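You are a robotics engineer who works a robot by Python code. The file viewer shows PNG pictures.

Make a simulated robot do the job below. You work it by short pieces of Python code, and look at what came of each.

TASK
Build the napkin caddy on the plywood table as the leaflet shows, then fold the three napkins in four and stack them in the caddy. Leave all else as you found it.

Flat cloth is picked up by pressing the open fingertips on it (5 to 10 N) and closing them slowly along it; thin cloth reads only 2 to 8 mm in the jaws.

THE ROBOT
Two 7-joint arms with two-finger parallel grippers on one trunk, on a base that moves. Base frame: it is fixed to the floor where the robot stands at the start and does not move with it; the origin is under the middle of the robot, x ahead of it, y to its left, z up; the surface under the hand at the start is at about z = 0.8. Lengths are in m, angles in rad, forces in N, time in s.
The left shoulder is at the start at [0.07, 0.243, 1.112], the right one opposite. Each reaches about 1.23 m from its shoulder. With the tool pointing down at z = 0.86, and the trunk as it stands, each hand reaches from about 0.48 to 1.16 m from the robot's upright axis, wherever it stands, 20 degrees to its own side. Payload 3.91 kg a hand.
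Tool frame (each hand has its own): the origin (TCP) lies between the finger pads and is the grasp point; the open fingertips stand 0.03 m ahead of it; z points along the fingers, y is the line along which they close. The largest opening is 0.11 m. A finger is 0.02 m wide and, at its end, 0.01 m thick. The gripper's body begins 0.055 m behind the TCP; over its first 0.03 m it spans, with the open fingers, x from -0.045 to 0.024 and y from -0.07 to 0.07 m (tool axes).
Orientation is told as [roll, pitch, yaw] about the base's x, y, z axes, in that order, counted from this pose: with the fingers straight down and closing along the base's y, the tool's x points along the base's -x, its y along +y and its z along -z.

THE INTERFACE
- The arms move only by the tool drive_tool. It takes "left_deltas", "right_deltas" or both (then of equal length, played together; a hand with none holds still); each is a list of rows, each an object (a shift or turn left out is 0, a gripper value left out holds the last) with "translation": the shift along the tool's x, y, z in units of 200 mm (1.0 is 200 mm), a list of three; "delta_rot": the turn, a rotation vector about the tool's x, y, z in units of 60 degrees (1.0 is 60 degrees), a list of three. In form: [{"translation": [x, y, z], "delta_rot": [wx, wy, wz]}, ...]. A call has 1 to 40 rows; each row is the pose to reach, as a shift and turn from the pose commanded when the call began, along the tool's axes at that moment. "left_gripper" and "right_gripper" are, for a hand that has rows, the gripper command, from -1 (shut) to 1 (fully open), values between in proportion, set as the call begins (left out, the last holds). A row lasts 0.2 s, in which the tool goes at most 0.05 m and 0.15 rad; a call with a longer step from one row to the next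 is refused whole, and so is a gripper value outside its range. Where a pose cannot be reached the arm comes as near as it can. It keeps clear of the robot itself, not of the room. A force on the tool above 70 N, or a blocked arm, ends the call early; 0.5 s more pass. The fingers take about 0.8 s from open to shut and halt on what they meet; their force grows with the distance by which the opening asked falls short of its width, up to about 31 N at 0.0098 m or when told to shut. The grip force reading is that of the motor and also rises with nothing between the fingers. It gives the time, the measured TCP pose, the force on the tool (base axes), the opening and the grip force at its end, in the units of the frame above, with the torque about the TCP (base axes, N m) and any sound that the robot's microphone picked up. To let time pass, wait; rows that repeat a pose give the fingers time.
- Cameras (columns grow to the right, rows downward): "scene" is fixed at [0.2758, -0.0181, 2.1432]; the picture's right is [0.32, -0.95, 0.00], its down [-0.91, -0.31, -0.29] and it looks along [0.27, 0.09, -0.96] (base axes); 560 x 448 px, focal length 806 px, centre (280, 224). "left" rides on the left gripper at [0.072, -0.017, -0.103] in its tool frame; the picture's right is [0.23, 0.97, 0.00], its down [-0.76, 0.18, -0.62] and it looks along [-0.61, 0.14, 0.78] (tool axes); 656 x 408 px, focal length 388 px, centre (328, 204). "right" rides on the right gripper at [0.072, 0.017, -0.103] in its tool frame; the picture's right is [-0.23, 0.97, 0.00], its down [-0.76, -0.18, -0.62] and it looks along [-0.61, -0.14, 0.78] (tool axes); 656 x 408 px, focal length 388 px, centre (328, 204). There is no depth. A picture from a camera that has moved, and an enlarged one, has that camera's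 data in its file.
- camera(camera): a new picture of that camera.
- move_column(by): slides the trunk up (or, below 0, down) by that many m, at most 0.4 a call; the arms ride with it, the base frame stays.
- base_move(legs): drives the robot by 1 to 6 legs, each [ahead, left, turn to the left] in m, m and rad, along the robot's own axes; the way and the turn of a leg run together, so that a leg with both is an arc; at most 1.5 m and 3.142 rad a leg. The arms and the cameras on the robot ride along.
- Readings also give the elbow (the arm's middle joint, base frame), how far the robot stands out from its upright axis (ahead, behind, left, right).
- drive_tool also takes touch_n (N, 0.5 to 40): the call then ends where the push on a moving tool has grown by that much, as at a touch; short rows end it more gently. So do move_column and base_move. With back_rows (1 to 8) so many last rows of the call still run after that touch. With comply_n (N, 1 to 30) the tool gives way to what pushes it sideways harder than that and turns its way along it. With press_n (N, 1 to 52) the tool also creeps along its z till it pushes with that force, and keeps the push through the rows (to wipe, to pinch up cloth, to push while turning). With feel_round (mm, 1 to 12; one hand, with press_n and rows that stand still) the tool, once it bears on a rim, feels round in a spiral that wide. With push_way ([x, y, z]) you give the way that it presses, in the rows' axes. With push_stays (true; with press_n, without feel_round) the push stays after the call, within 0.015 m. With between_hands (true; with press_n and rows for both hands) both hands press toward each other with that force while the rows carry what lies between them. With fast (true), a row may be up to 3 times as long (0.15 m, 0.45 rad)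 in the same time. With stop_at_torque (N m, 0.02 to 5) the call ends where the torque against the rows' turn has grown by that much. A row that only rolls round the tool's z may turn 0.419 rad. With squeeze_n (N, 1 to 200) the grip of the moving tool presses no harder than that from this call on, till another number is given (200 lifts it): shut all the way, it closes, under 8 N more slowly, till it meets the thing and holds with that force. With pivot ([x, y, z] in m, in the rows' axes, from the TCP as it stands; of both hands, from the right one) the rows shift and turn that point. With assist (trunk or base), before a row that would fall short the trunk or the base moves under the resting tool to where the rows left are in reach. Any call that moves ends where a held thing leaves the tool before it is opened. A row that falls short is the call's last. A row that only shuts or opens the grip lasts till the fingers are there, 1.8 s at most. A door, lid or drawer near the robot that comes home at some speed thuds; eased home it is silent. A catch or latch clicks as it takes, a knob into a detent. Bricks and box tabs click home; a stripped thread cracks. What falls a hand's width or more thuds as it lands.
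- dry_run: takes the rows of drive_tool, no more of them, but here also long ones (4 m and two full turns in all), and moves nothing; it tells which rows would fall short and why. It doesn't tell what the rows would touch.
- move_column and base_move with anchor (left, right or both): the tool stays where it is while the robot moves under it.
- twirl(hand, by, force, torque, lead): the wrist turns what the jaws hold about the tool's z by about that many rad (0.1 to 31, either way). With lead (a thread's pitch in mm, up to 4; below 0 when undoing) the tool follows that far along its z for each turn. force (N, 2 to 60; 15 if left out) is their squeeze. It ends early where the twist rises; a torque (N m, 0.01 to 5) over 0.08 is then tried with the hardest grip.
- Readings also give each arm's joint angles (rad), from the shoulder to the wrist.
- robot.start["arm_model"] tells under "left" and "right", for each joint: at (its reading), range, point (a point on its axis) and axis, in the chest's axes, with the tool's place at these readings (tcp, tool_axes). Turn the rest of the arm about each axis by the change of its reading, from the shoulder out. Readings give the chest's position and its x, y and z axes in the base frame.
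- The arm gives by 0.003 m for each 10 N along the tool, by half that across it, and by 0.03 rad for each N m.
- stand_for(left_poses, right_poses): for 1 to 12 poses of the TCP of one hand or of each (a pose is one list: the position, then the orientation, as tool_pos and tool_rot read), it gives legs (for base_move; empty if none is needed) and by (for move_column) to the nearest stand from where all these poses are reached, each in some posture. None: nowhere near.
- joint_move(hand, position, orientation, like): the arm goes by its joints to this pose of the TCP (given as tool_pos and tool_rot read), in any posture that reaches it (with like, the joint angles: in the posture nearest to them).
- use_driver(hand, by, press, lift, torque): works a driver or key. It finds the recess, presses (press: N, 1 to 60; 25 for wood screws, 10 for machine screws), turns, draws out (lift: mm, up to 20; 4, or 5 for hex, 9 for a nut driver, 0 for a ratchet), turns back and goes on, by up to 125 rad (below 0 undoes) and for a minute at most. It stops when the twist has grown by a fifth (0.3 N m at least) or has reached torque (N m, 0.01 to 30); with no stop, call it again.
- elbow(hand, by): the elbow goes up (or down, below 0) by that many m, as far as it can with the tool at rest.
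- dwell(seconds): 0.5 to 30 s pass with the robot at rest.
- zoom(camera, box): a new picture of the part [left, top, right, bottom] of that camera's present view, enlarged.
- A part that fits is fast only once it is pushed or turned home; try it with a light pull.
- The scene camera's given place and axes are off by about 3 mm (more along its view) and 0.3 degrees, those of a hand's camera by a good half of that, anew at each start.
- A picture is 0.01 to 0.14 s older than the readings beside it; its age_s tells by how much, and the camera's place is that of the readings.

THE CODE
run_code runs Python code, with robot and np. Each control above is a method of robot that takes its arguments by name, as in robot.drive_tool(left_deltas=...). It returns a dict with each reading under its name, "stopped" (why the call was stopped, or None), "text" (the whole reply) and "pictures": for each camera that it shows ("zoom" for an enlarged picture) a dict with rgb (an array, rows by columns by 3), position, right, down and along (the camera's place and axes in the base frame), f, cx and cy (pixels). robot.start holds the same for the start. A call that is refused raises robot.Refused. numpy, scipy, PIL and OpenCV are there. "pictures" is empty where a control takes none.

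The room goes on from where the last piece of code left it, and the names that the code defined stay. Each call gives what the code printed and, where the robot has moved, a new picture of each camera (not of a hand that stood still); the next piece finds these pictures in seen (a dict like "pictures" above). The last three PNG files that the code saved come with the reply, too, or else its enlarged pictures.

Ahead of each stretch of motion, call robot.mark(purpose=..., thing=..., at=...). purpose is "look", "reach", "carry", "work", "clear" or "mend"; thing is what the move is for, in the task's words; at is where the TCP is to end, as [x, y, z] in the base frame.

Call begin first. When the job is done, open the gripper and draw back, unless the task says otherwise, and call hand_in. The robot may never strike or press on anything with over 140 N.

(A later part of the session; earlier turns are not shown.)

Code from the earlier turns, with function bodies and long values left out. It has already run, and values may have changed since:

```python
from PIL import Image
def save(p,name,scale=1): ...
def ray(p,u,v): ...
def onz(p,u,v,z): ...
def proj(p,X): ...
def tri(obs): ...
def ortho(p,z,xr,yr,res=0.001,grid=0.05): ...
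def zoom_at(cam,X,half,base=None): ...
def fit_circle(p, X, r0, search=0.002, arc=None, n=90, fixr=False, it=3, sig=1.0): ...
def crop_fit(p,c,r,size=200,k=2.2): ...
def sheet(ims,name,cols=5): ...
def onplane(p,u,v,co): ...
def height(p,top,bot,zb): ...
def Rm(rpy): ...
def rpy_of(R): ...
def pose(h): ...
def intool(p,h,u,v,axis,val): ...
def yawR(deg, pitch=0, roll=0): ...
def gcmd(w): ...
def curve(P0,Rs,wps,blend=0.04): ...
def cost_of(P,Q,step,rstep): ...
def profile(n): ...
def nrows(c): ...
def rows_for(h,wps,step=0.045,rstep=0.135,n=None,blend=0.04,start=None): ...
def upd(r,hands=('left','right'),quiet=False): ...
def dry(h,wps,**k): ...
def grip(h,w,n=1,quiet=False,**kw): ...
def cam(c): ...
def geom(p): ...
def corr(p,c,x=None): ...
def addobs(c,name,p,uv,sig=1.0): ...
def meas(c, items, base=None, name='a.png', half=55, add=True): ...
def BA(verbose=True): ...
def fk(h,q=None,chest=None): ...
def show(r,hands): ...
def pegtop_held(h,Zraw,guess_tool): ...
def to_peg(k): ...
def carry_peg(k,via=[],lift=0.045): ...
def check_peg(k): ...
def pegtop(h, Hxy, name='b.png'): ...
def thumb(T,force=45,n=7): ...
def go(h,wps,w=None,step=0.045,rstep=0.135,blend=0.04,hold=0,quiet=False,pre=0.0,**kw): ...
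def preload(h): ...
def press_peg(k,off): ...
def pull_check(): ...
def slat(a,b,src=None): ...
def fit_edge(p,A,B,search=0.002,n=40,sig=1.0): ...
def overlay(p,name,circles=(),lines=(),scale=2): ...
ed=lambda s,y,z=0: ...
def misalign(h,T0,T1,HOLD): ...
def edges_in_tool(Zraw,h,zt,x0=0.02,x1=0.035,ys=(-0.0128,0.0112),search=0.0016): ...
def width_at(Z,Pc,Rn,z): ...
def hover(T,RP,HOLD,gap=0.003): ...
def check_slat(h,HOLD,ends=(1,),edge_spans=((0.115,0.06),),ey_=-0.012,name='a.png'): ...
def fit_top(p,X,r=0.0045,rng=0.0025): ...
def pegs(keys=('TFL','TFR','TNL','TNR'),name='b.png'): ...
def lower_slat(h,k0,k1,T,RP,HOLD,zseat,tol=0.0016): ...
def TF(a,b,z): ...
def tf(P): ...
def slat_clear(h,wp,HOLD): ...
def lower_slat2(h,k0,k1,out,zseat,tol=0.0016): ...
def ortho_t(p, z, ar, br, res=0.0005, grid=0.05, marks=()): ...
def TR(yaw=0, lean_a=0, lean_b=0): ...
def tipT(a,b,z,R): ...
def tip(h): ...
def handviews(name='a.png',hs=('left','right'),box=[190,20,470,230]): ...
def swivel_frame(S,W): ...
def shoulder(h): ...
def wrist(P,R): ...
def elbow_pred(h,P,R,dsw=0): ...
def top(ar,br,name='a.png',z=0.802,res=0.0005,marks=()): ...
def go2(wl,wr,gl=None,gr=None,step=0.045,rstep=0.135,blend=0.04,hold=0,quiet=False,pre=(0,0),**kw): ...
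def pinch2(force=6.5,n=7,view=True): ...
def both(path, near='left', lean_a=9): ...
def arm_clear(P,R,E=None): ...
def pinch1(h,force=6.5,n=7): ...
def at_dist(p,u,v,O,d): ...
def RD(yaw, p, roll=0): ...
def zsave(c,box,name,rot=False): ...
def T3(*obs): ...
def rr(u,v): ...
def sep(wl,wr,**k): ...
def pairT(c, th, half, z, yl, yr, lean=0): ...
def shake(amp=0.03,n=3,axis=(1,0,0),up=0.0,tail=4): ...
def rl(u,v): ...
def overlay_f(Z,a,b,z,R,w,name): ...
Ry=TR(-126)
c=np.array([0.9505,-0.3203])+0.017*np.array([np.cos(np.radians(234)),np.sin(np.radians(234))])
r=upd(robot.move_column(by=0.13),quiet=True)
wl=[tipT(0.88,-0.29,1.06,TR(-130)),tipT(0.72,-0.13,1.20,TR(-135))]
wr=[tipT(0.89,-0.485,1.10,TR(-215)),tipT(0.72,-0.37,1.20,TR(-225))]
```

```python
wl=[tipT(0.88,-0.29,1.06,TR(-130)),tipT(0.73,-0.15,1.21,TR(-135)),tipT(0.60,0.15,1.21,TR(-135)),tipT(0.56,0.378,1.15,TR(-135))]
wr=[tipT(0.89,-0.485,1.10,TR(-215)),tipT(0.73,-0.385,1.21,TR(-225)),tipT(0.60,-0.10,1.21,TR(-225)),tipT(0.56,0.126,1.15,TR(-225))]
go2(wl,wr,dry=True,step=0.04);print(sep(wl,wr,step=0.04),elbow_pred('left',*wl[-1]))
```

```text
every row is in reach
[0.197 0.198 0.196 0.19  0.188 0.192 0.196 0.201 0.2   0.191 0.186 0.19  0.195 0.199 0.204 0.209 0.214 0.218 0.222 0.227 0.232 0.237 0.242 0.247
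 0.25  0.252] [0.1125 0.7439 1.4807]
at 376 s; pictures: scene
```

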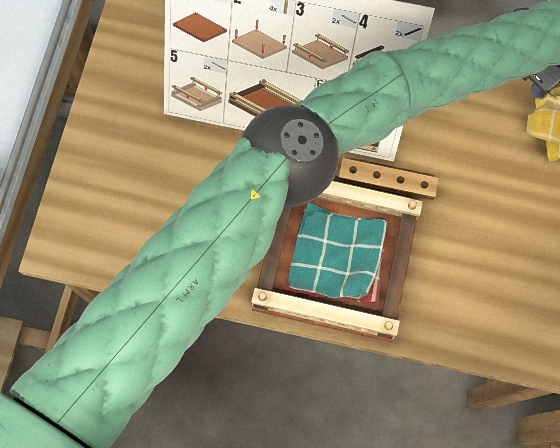

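```python
r=go2(wl,wr,step=0.04,hold=2)
Zs=zsave('scene',[0,100,280,324],'a.png')
```

```text
t=382.0 stopped=None
 left pos [0.5135, 0.4405, 1.1748] rpy [   0.6   -0.5 -128.7] F [1.0, -8.7, -0.5] T [-0.33, 0.03, 0.0] w 0.0018 gf 30.8 q [ 1.85  1.51 -1.8   2.34  1.61 -1.58 -1.42]
 right pos [0.5415, 0.193, 1.1784] rpy [ -0.3  -0.4 141.3] F [-0.4, 8.6, -1.0] T [0.41, 0.12, -0.01] w 0.0020 gf 30.8 q [ 1.75  0.19 -1.68  1.99 -1.45  1.42  2.46]
 extra {'left_mean force': [0.79, -8.61, -0.46], 'right_mean force': [-0.53, 8.38, -1.02]}
 elbows [[0.138, 0.78, 1.358], [0.601, -0.307, 1.438]] chest z 1.3467
at 382 s; pictures: scene, right, left, a.png
```

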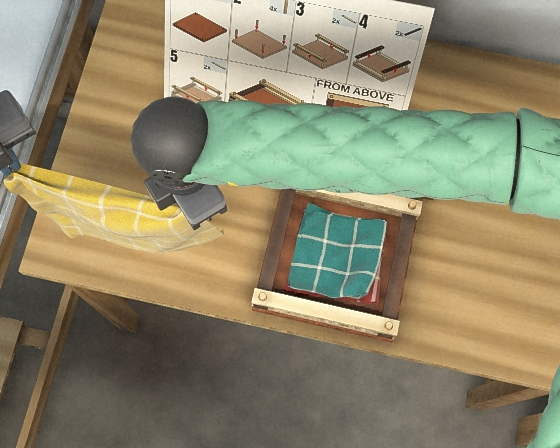

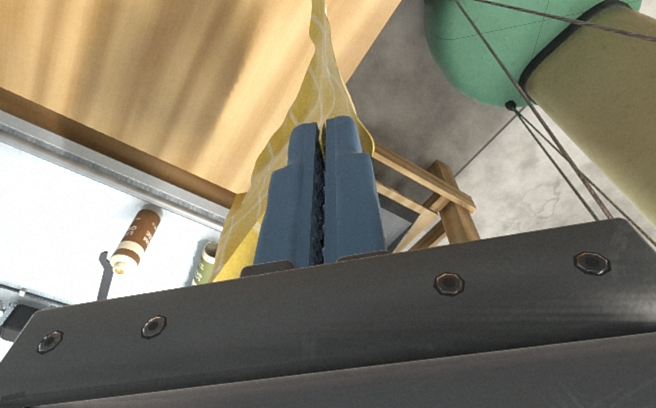

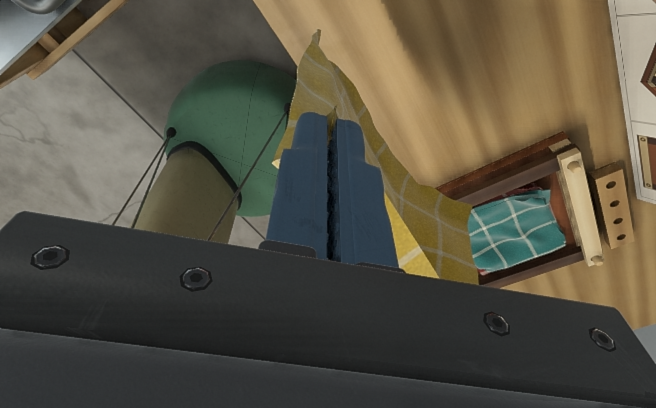

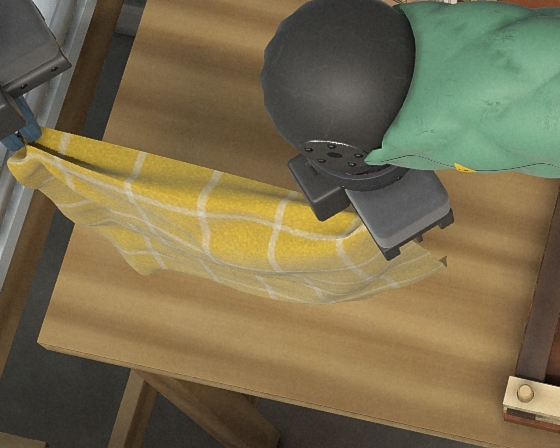

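```python
robot.dwell(seconds=1.0) if False else None
Zs=zsave('scene',[0,130,240,322],'a.png')
Zl=zsave('left',[240,10,520,290],'b.png')
Zr=zsave('right',[180,0,460,290],'c.png')
print(tip('left'),tip('right'))
```

```text
[0.5586 0.3814 1.1448] [0.5593 0.133  1.1484]
at 384 s; pictures: a.png, b.png, c.png
```

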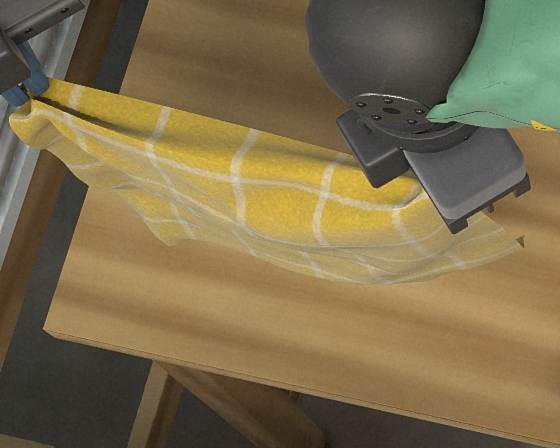

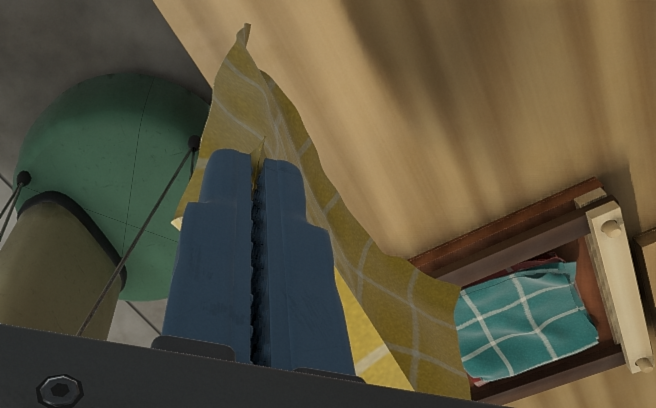

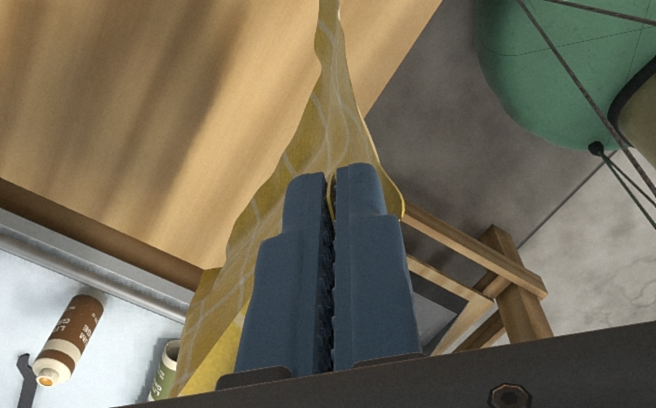

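```python
B1=T3((Zs,168,246),(Zl,246,24))
B2=T3((Zs,524,240),(Zl,459,287))
print(proj(Zr,B1))
```

```text
[0.5416 0.3597 0.8851] [array([ 0.4, -0.4]), array([-0.6, -0. ])]
[0.5873 0.114  0.9324] [array([-0.,  0.]), array([ 0., -0.])]
[222.1295 248.9331]
at 384 s; pictures: none, as the robot has not moved
```

```python
path=[(0.502,1.095),(0.50,1.072),(0.535,1.04),(0.65,0.925),(0.745,0.83),(0.765,0.813)]
wl=[tipT(a,0.376,z,TR(-135)) for a,z in path];wr=[tipT(a,0.133,z,TR(-225)) for a,z in path]
go2(wl,wr,dry=True,step=0.027,blend=0.02);print(sep(wl,wr,step=0.027,blend=0.02),elbow_pred('left',*wl[1]),elbow_pred('left',*wl[-1]))
```

```text
every row is in reach
[0.247 0.246 0.244 0.243 0.243 0.243 0.243 0.243 0.243 0.243 0.243 0.243 0.243 0.243 0.243 0.243 0.243 0.243 0.243] [0.0978 0.7826 1.3155] [0.3053 0.7042 1.1808]
at 384 s; pictures: scene
```

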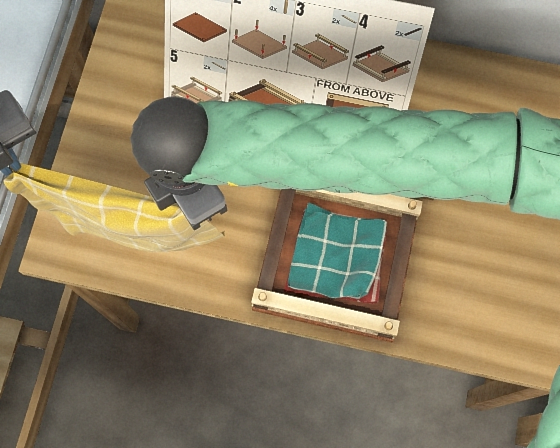

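```python
wl=[tipT(a,0.374,z,TR(-135)) for a,z in path];wr=[tipT(a,0.134,z,TR(-225)) for a,z in path]
robot.mark(purpose='carry',thing='yellow napkin',at=wl[-1][0].tolist())
r=go2(wl,wr,step=0.027,blend=0.02)
im=top((0.45,0.85),(0.03,0.46),'a.png')
```

```text
t=388.1 stopped=None
 left pos [0.7207, 0.4573, 0.844] rpy [   0.1    0.1 -128.8] F [0.5, -6.8, -0.6] T [-0.15, -0.01, 0.0] w 0.0018 gf 30.8 q [ 1.5   1.06 -2.06  1.71  1.43 -1.02 -1.54]
 right pos [0.7456, 0.2124, 0.8439] rpy [  0.    0.3 141.4] F [-0.4, 6.1, -1.0] T [0.31, 0.07, 0.0] w 0.0020 gf 30.8 q [ 1.4   0.04 -1.93  1.35 -1.68  1.17  2.04]
 elbows [[0.361, 0.698, 1.307], [0.601, -0.233, 1.239]] chest z 1.3452
at 388 s; pictures: scene, right, left, a.png
```

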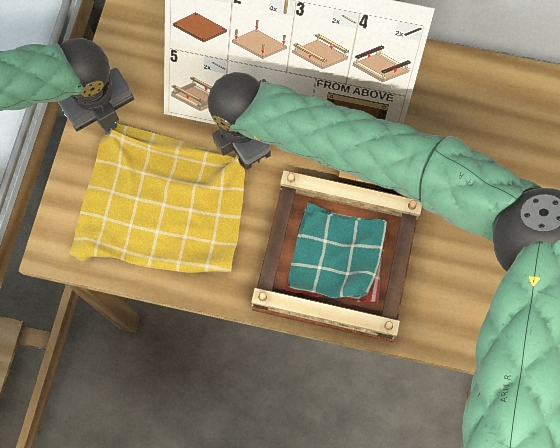

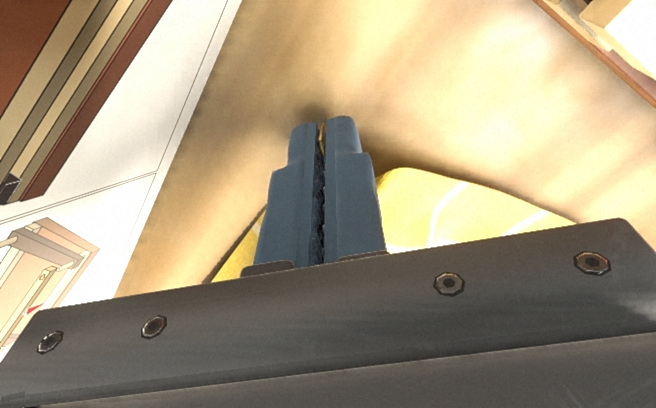

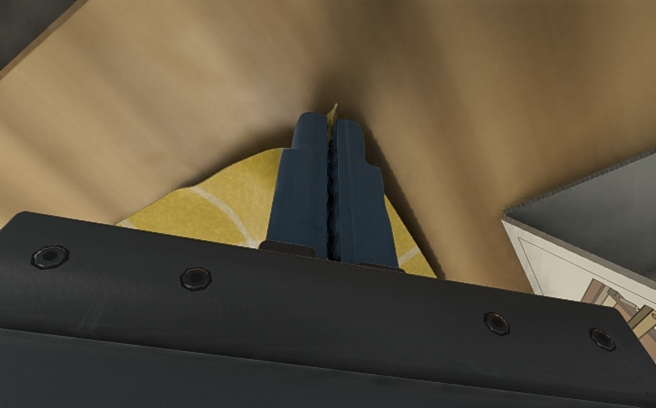

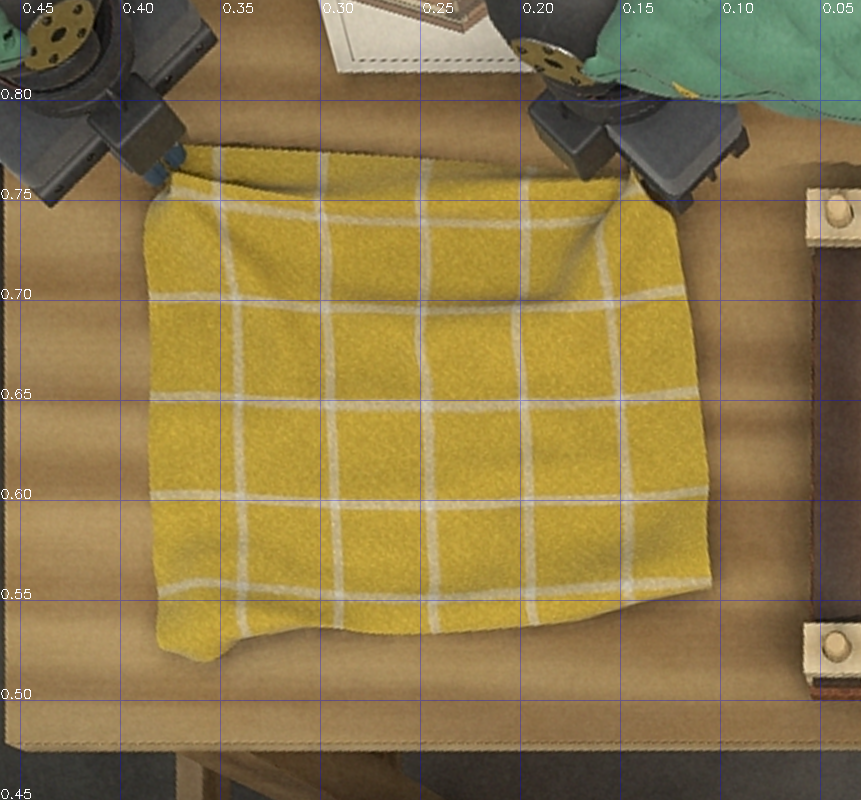

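```python
robot.mark(purpose='clear',thing='yellow napkin',at=TF(0.765,0.374,0.89).tolist())
upd(robot.drive_tool(left_deltas=[{}]*2,right_deltas=[{}]*2,left_gripper=gcmd(0.036),right_gripper=gcmd(0.036)),quiet=True)
Rq=TR(-90)
wl=[tipT(0.763,0.375,0.865,TR(-133)),tipT(0.70,0.368,0.885,TR(-108)),tipT(0.655,0.361,0.855,Rq),tipT(0.655,0.361,0.818,Rq)]
wr=[tipT(0.763,0.133,0.865,TR(-220)),tipT(0.70,0.135,0.885,TR(-145)),tipT(0.656,0.136,0.855,Rq),tipT(0.656,0.136,0.818,Rq)]
robot.mark(purpose='reach',thing='yellow napkin',at=wl[-1][0].tolist())
r=go2(wl,wr,step=0.035,blend=0.02)
print(tip('left'),tip('right'))
for h in ('left','right'):
    c=tip(h);p=corr(cam(h),h);Image.fromarray(ortho_t(p,0.802,(c[0]-0.06,c[0]+0.06),(c[1]-0.05,c[1]+0.05),0.0002,grid=0.01)).save(h+'.png')
im=top((0.45,0.85),(0.03,0.46),'a.png')
```

```text
t=396.3 stopped=None
 left pos [0.6148, 0.431, 0.8495] rpy [  0.2   0.7 -83.9] F [0.0, 0.1, -0.5] T [-0.01, 0.0, -0.02] w 0.0358 gf 0.2 q [ 1.47  1.18 -2.06  1.97  1.25 -1.06 -0.58]
 right pos [0.6425, 0.1994, 0.8475] rpy [  0.   -0.4 -83.7] F [0.2, -0.6, -1.0] T [0.08, 0.05, 0.0] w 0.0360 gf 0.0 q [ 1.46  0.08 -2.03  1.61 -1.72  1.12 -0.08]
 elbows [[0.303, 0.73, 1.304], [0.607, -0.251, 1.27]] chest z 1.3452
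[0.6583 0.3616 0.8195] [0.6604 0.1278 0.8175]
at 396 s; pictures: scene, right, left, left.png, right.png, a.png
```

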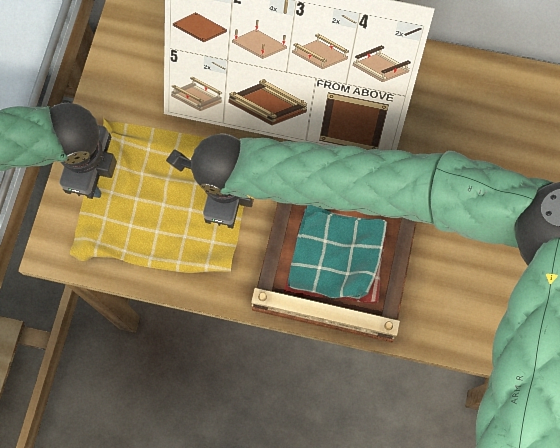

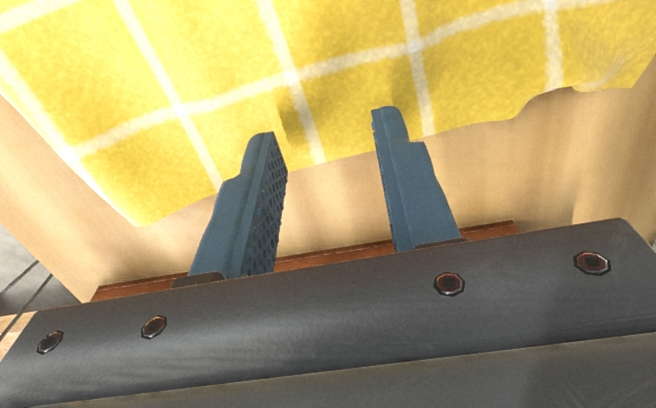

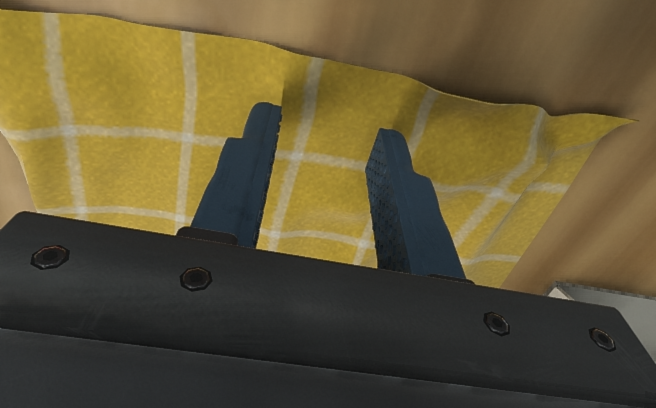

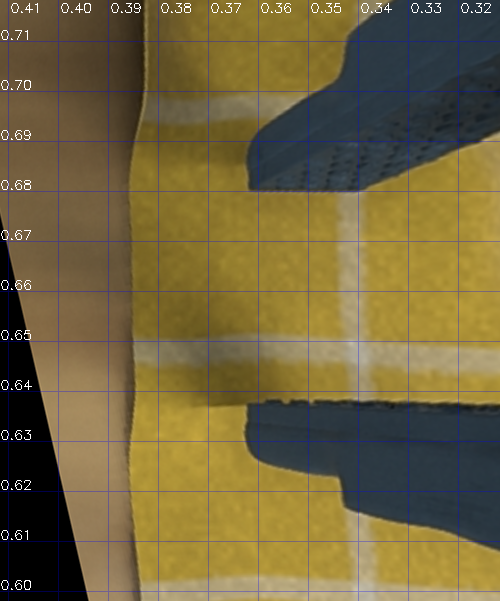

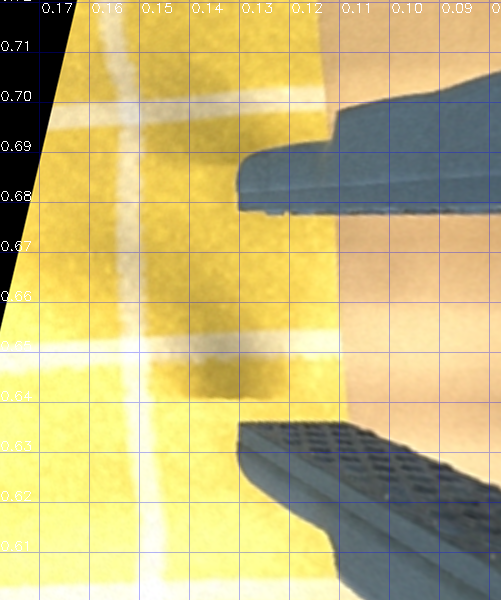

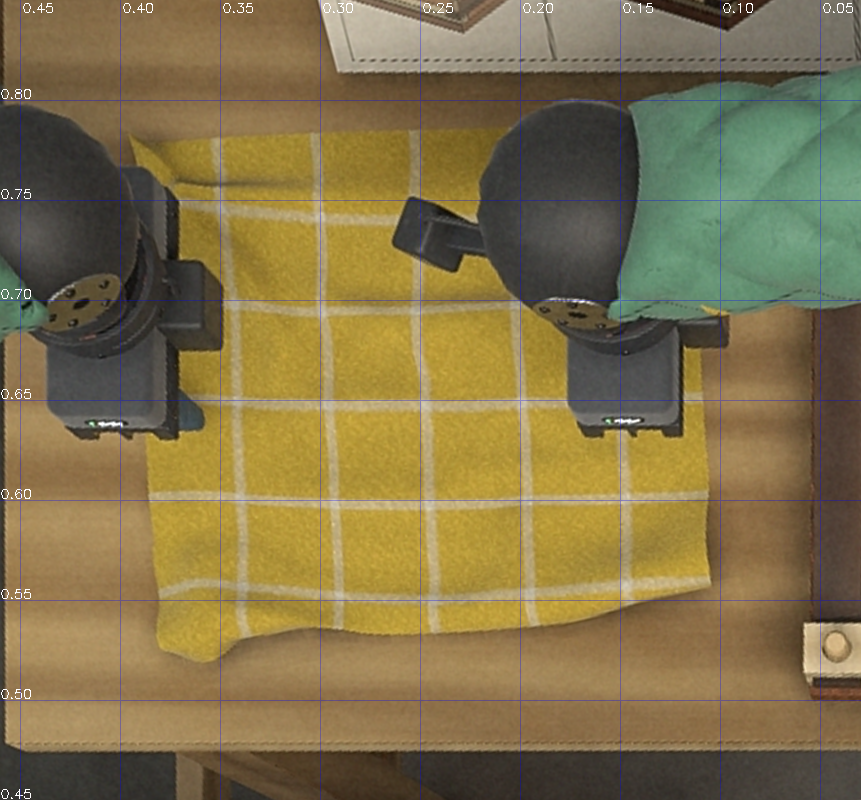

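```python
wl=[tipT(0.651,0.360,0.815,Rq),tipT(0.6508,0.360,0.809,Rq)];wr=[tipT(0.654,0.135,0.815,Rq),tipT(0.654,0.135,0.809,Rq)]
robot.mark(purpose='work',thing='yellow napkin',at=wl[-1][0].tolist())
go2(wl,wr,step=0.012,blend=0.004,quiet=True);print(tip('left'),tip('right'))
pinch2(n=6)
```

```text
[0.6503 0.3601 0.8085] [0.6541 0.1344 0.8085]
pressed [0.6505 0.3598 0.8012] [0.6537 0.1349 0.8011] [-1.9, 0.6, 7.2] [0.2, -1.3, 7.8]
t=400.9 stopped=None
 left pos [0.608, 0.4287, 0.8312] rpy [  0.1  -0.1 -83.7] F [0.8, 0.4, 6.0] T [-0.04, 0.03, -0.02] w 0.0018 gf 30.9 q [ 1.45  1.17 -2.08  1.96  1.25 -1.02 -0.57]
 right pos [0.6355, 0.2057, 0.8312] rpy [ -0.1   0.1 -83.6] F [-0.2, -0.2, 5.8] T [0.04, 0.06, 0.0] w 0.0018 gf 30.7 q [ 1.44  0.06 -2.03  1.6  -1.74  1.1  -0.08]
 extra {'left_mean force': [0.83, 0.56, 6.11], 'right_mean force': [0.43, -0.2, 6.6]}
 elbows [[0.306, 0.728, 1.2981], [0.605, -0.244, 1.256]] chest z 1.3445
at 401 s; pictures: scene, right, left, b.png
```

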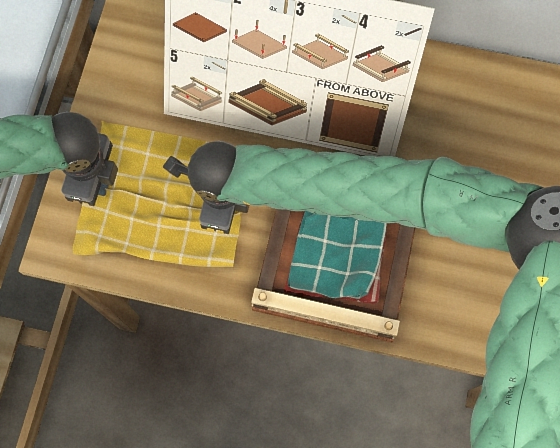

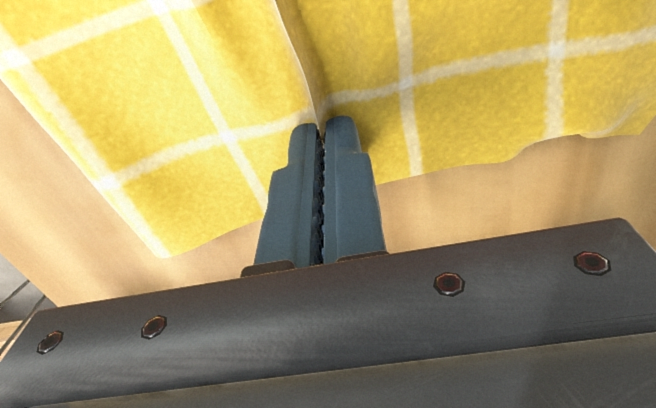

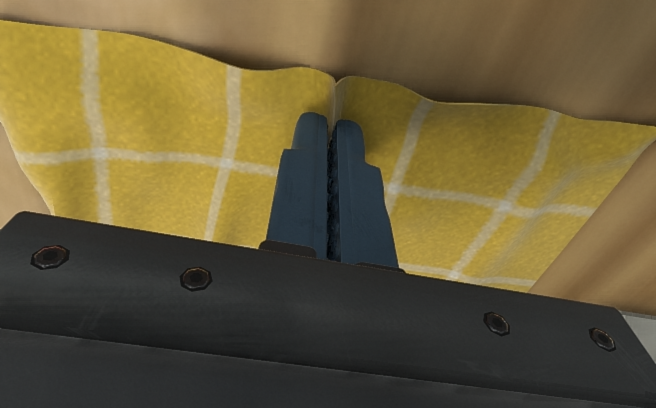

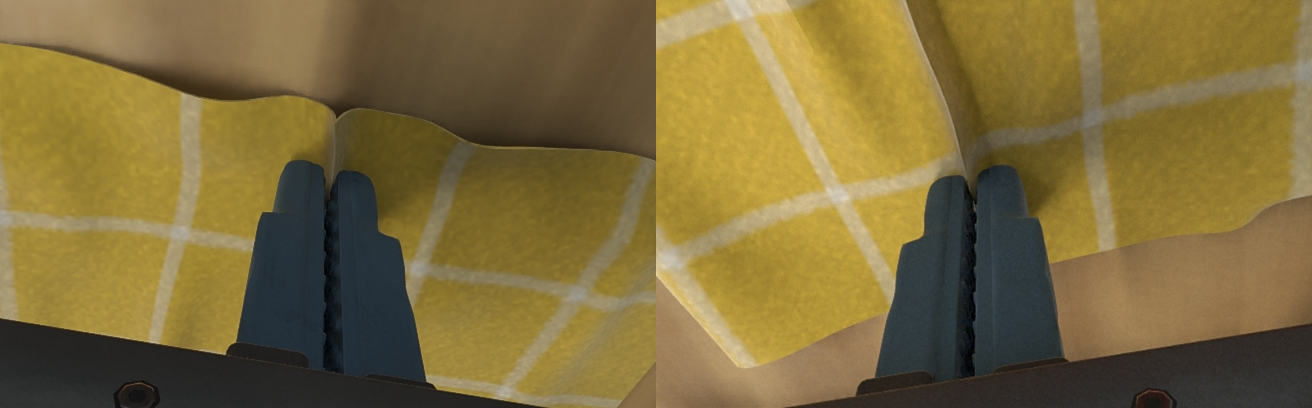

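```python
wl=[tipT(0.6505,0.3605,0.88,Rq),tipT(0.67,0.363,0.96,Rq),tipT(0.70,0.3635,0.972,Rq)]
wr=[tipT(0.653,0.135,0.88,Rq),tipT(0.67,0.1365,0.96,Rq),tipT(0.70,0.1365,0.972,Rq)]
robot.mark(purpose='work',thing='yellow napkin',at=wl[-1][0].tolist())
r=go2(wl,wr,step=0.035,blend=0.02,pre=(preload('left'),preload('right')))
Zs=zsave('scene',[50,110,270,250],'a.png')
Zl=zsave('left',[240,0,420,130],'b.png')
Zr=zsave('right',[240,0,420,130],'c.png')
```

```text
t=403.5 stopped=None
 left pos [0.6563, 0.4375, 1.001] rpy [  0.   -0.1 -83.8] F [0.1, 0.2, -0.3] T [-0.03, 0.03, -0.02] w 0.0018 gf 31.0 q [ 1.65  1.24 -1.96  2.    1.45 -1.27 -0.68]
 right pos [0.6812, 0.2107, 1.0007] rpy [  0.2   0.1 -83.6] F [0.3, -0.5, -1.0] T [0.07, 0.08, 0.01] w 0.0018 gf 30.9 q [ 1.61  0.11 -1.9   1.65 -1.57  1.24 -0.15]
 elbows [[0.281, 0.742, 1.35], [0.611, -0.267, 1.357]] chest z 1.3462
at 404 s; pictures: scene, right, left, a.png, b.png, c.png
```

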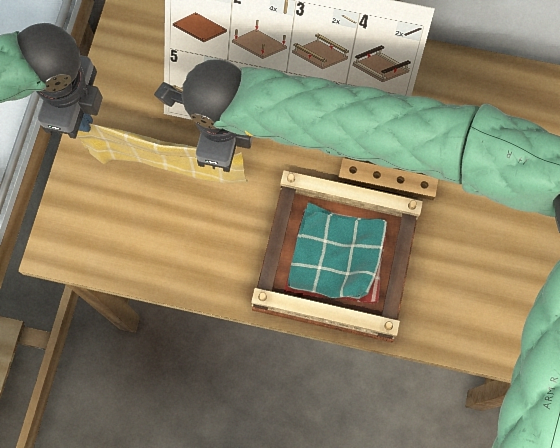

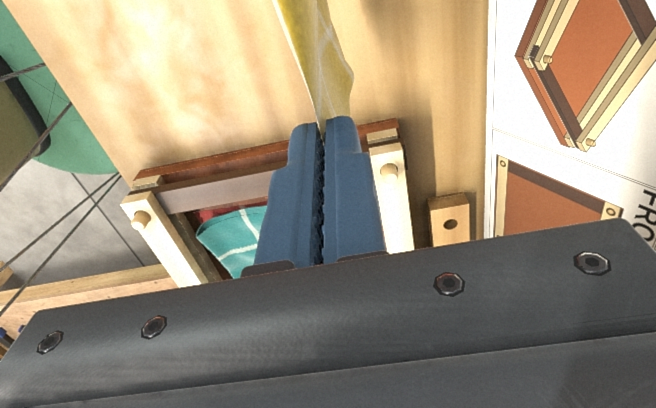

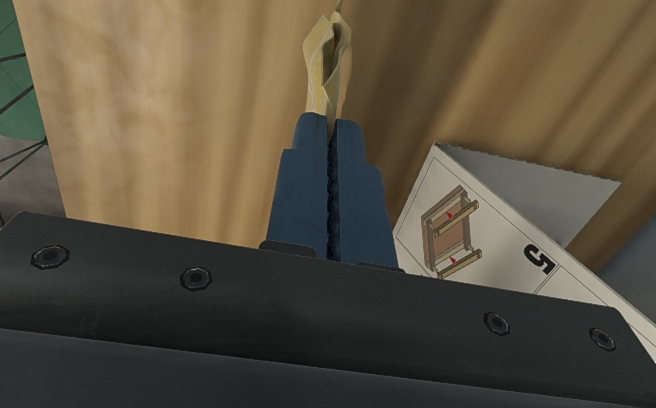

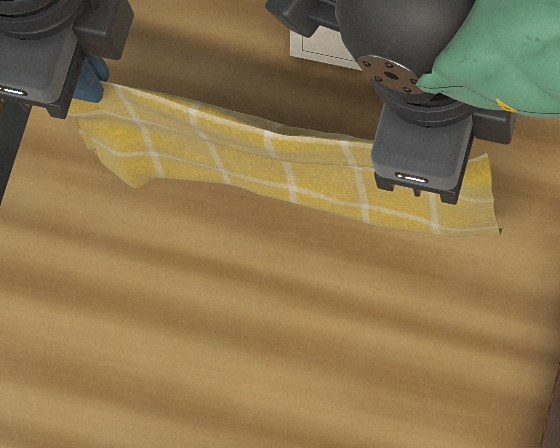

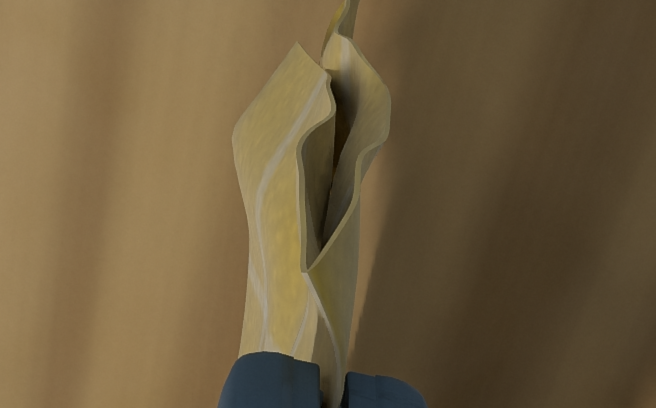

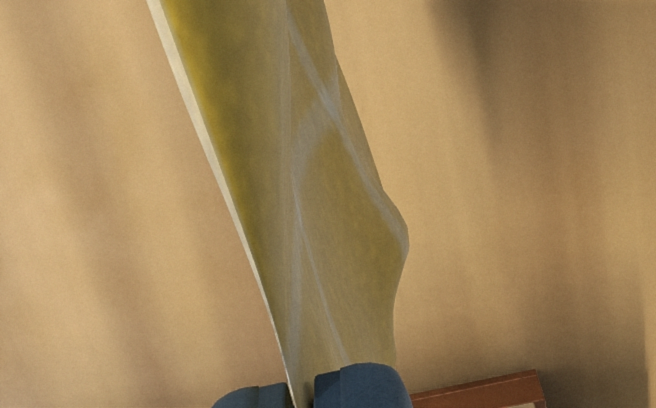

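```python
Zs2=zsave('scene',[195,135,275,199],'a.png')
Zs3=zsave('scene',[70,115,170,195],'b.png')
```

```text
at 404 s; pictures: a.png, b.png
```

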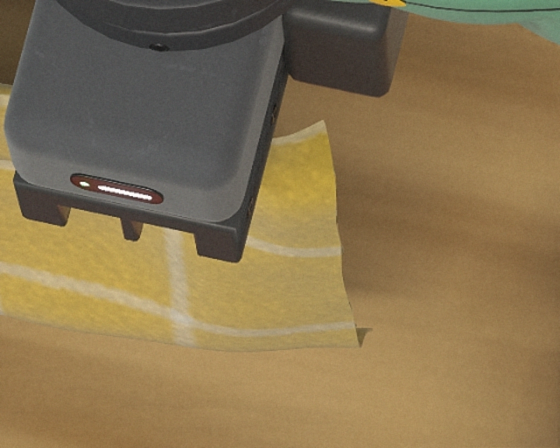

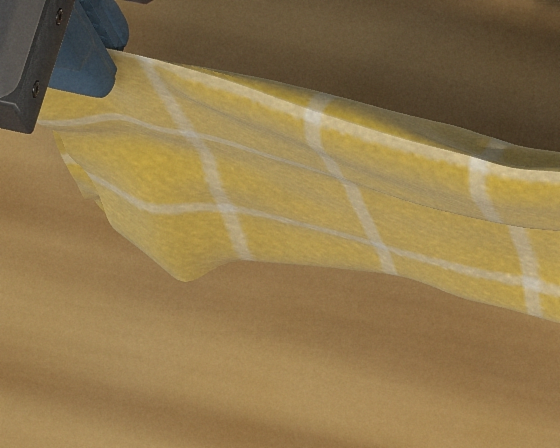

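```python
path=[(0.735,0.962,0),(0.755,0.942,0),(0.735,0.928,0),(0.688,0.915,-3),(0.632,0.866,-12),(0.587,0.827,-20),(0.570,0.815,-25)]
wl=[tipT(a,0.3635,z,TR(-90,l)) for a,z,l in path];wr=[tipT(a,0.1365,z,TR(-90,l)) for a,z,l in path]
robot.mark(purpose='work',thing='yellow napkin',at=wl[-1][0].tolist())
r=go2(wl,wr,step=0.025,blend=0.015)
im=top((0.48,0.80),(0.05,0.46),'a.png')
```

```text
t=408.2 stopped=None
 left pos [0.5136, 0.4217, 0.8429] rpy [ 24.7  -0.1 -83.7] F [-0.1, 0.2, -0.3] T [-0.02, 0.0, -0.04] w 0.0018 gf 30.8 q [ 1.32  1.36 -2.11  2.26  0.46 -0.94 -0.09]
 right pos [0.5379, 0.1974, 0.8428] rpy [ 24.9   0.  -83.7] F [0.8, -0.2, -1.7] T [0.0, 0.07, 0.0] w 0.0018 gf 31.6 q [ 1.48  0.01 -2.17  1.92 -2.33  1.24  0.53]
 elbows [[0.204, 0.765, 1.293], [0.607, -0.216, 1.278]] chest z 1.3458
at 408 s; pictures: scene, right, left, a.png
```

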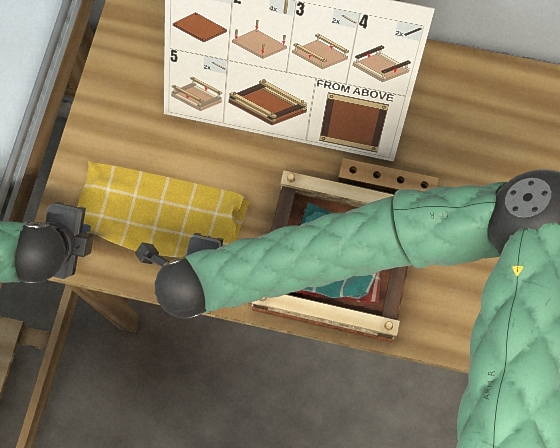

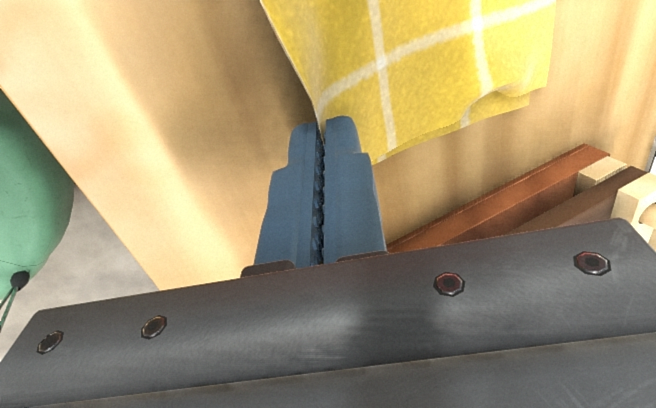

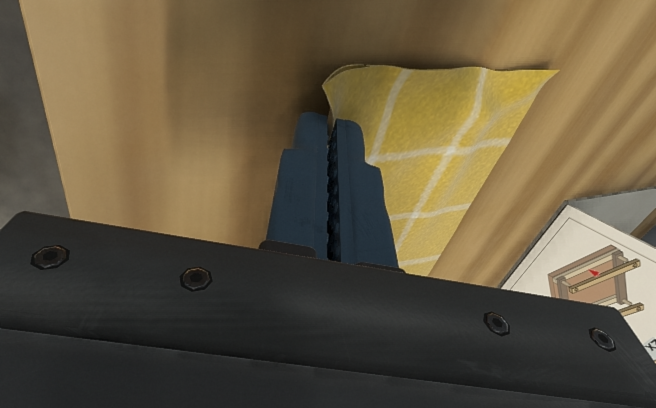

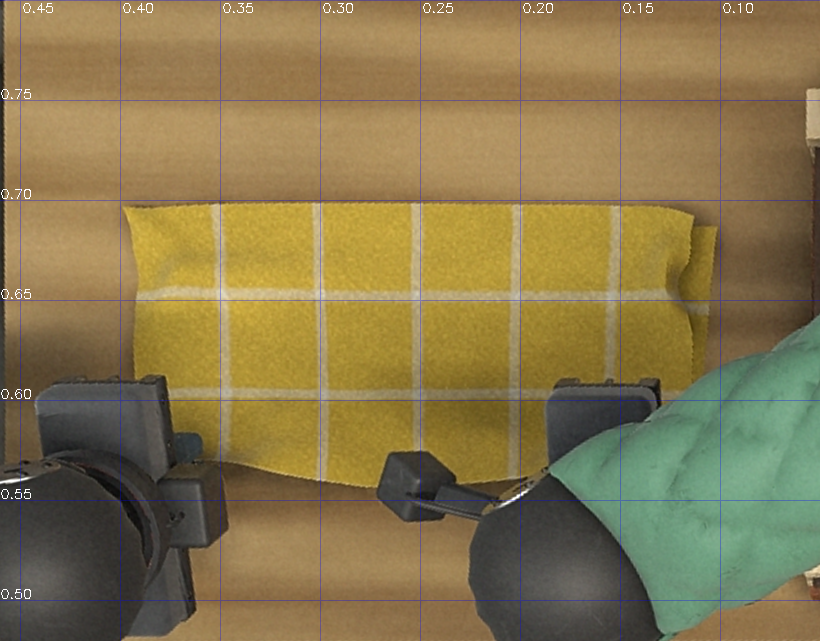

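```python
Zr=zsave('right',[330,40,580,200],'a.png')
Zl=zsave('left',[300,30,580,204],'b.png')
Zs=zsave('scene',[70,150,260,280],'c.png')
```

```text
at 408 s; pictures: a.png, b.png, c.png
```

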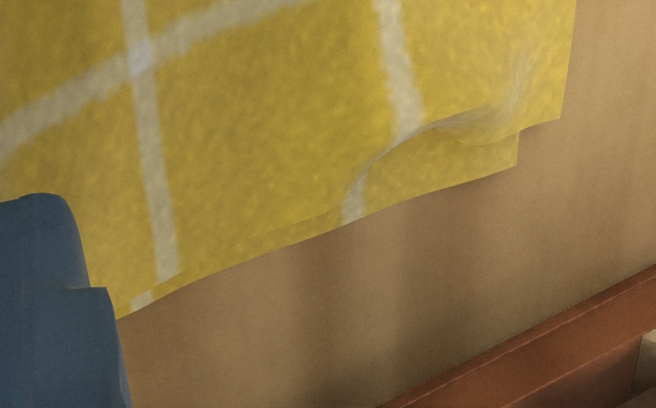

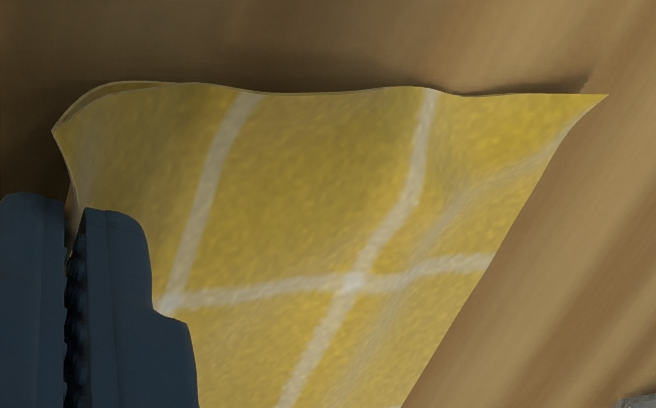

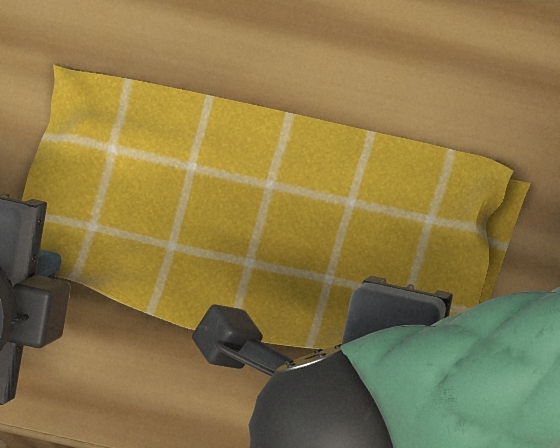

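```python
path=[(0.556,0.822,-25),(0.545,0.817,-25)]
wl=[tipT(a,0.3635,z,TR(-90,l)) for a,z,l in path];wr=[tipT(a,0.1365,z,TR(-90,l)) for a,z,l in path]
robot.mark(purpose='work',thing='yellow napkin',at=wl[-1][0].tolist())
r=go2(wl,wr,step=0.015,blend=0.01)
im=top((0.48,0.80),(0.05,0.46),'a.png')
```

```text
t=409.3 stopped=None
 left pos [0.4903, 0.4198, 0.8441] rpy [ 25.1   0.  -83.7] F [0.5, 0.4, 0.2] T [-0.04, 0.09, -0.04] w 0.0018 gf 31.4 q [ 1.3   1.39 -2.11  2.3   0.4  -0.95 -0.06]
 right pos [0.514, 0.1938, 0.8435] rpy [ 24.8   0.  -83.7] F [0.8, 0.0, -1.8] T [-0.02, 0.07, -0.01] w 0.0018 gf 30.7 q [ 1.47  0.   -2.17  1.96 -2.35  1.27  0.57]
 elbows [[0.189, 0.769, 1.293], [0.606, -0.214, 1.272]] chest z 1.3458
at 409 s; pictures: scene, right, left, a.png
```

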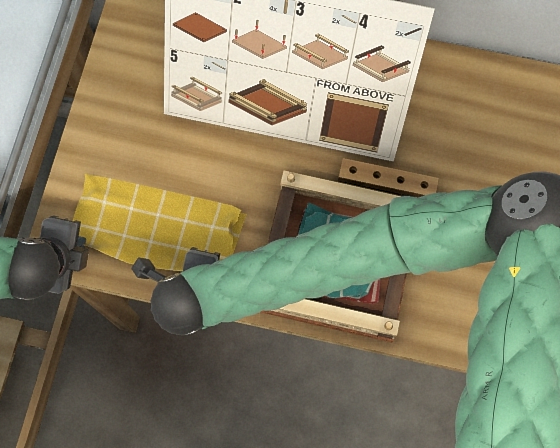

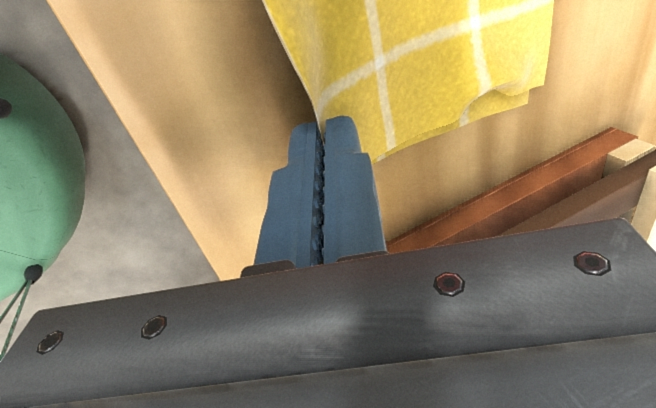

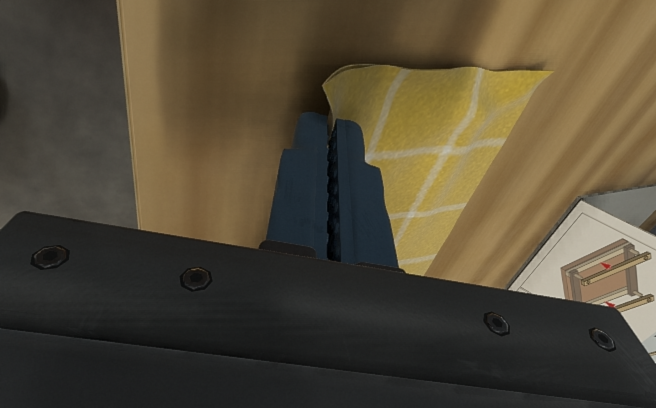

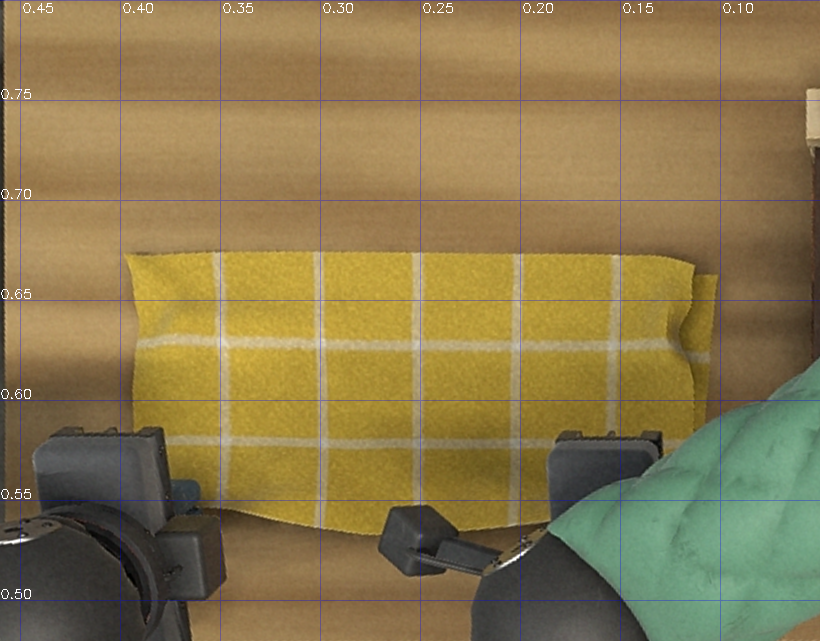

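```python
robot.mark(purpose='clear',thing='yellow napkin',at=TF(0.52,0.33,0.92).tolist())
upd(robot.drive_tool(left_deltas=[{}]*2,right_deltas=[{}]*2,left_gripper=gcmd(0.024),right_gripper=gcmd(0.024)),quiet=True)
RF=TR(-180,0);RN=TR(0,-11)
wl=[tipT(0.524,0.3635,0.862,TR(-90,-25)),tipT(0.53,0.33,0.895,TR(-45,-16)),tipT(0.545,0.27,0.87,RN)]
wr=[tipT(0.524,0.1365,0.862,TR(-90,-25)),tipT(0.61,0.14,0.905,TR(-135,-10)),tipT(0.675,0.22,0.865,RF)]
go2(wl,wr,dry=True,blend=0.02)
```

```text
every row is in reach
at 410 s; pictures: scene, right, left
```

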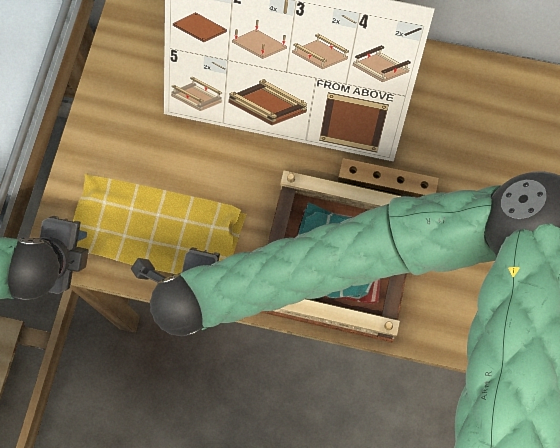

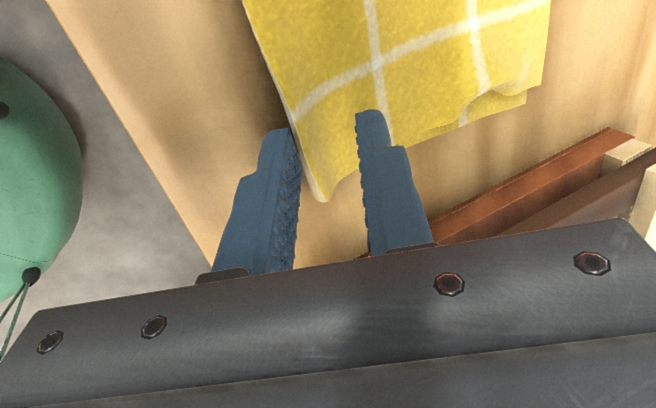

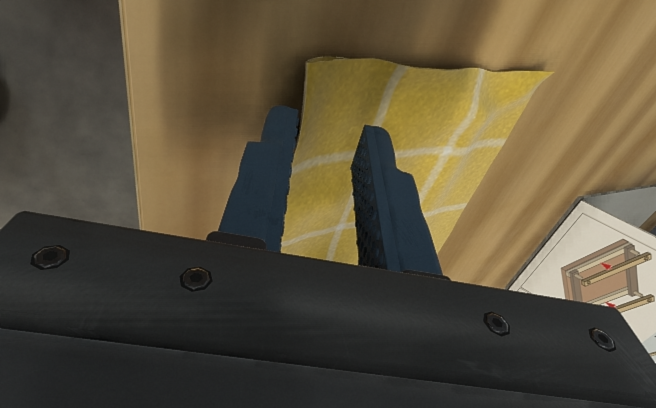

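```python
robot.mark(purpose='reach',thing='yellow napkin',at=wr[-1][0].tolist())
r=go2(wl,wr,blend=0.02)
im=top((0.48,0.80),(0.05,0.46),'a.png')
Zr=zsave('right',[100,0,460,224],'b.png',True)
Image.fromarray(ortho_t(Zr,0.802,(0.63,0.70),(0.19,0.31),0.00012,grid=0.01)).save('c.png')
```

```text
t=413.6 stopped=None
 left pos [0.5062, 0.3273, 0.8987] rpy [  0.2 -11.1   6.2] F [0.2, 0.1, -0.3] T [-0.01, 0.04, -0.03] w 0.0238 gf 0.1 q [ 1.28  1.24 -1.89  2.35  0.85 -1.2   1.4 ]
 right pos [0.6476, 0.2921, 0.8947] rpy [   0.2   -0.1 -173.8] F [0.3, -0.6, -1.0] T [0.08, 0.06, 0.0] w 0.0238 gf 0.1 q [ 1.3  -0.01 -1.74  1.48 -1.84  1.38  1.44]
 elbows [[0.269, 0.742, 1.275], [0.588, -0.2, 1.193]] chest z 1.3454
at 414 s; pictures: scene, right, left, a.png, b.png, c.png
```

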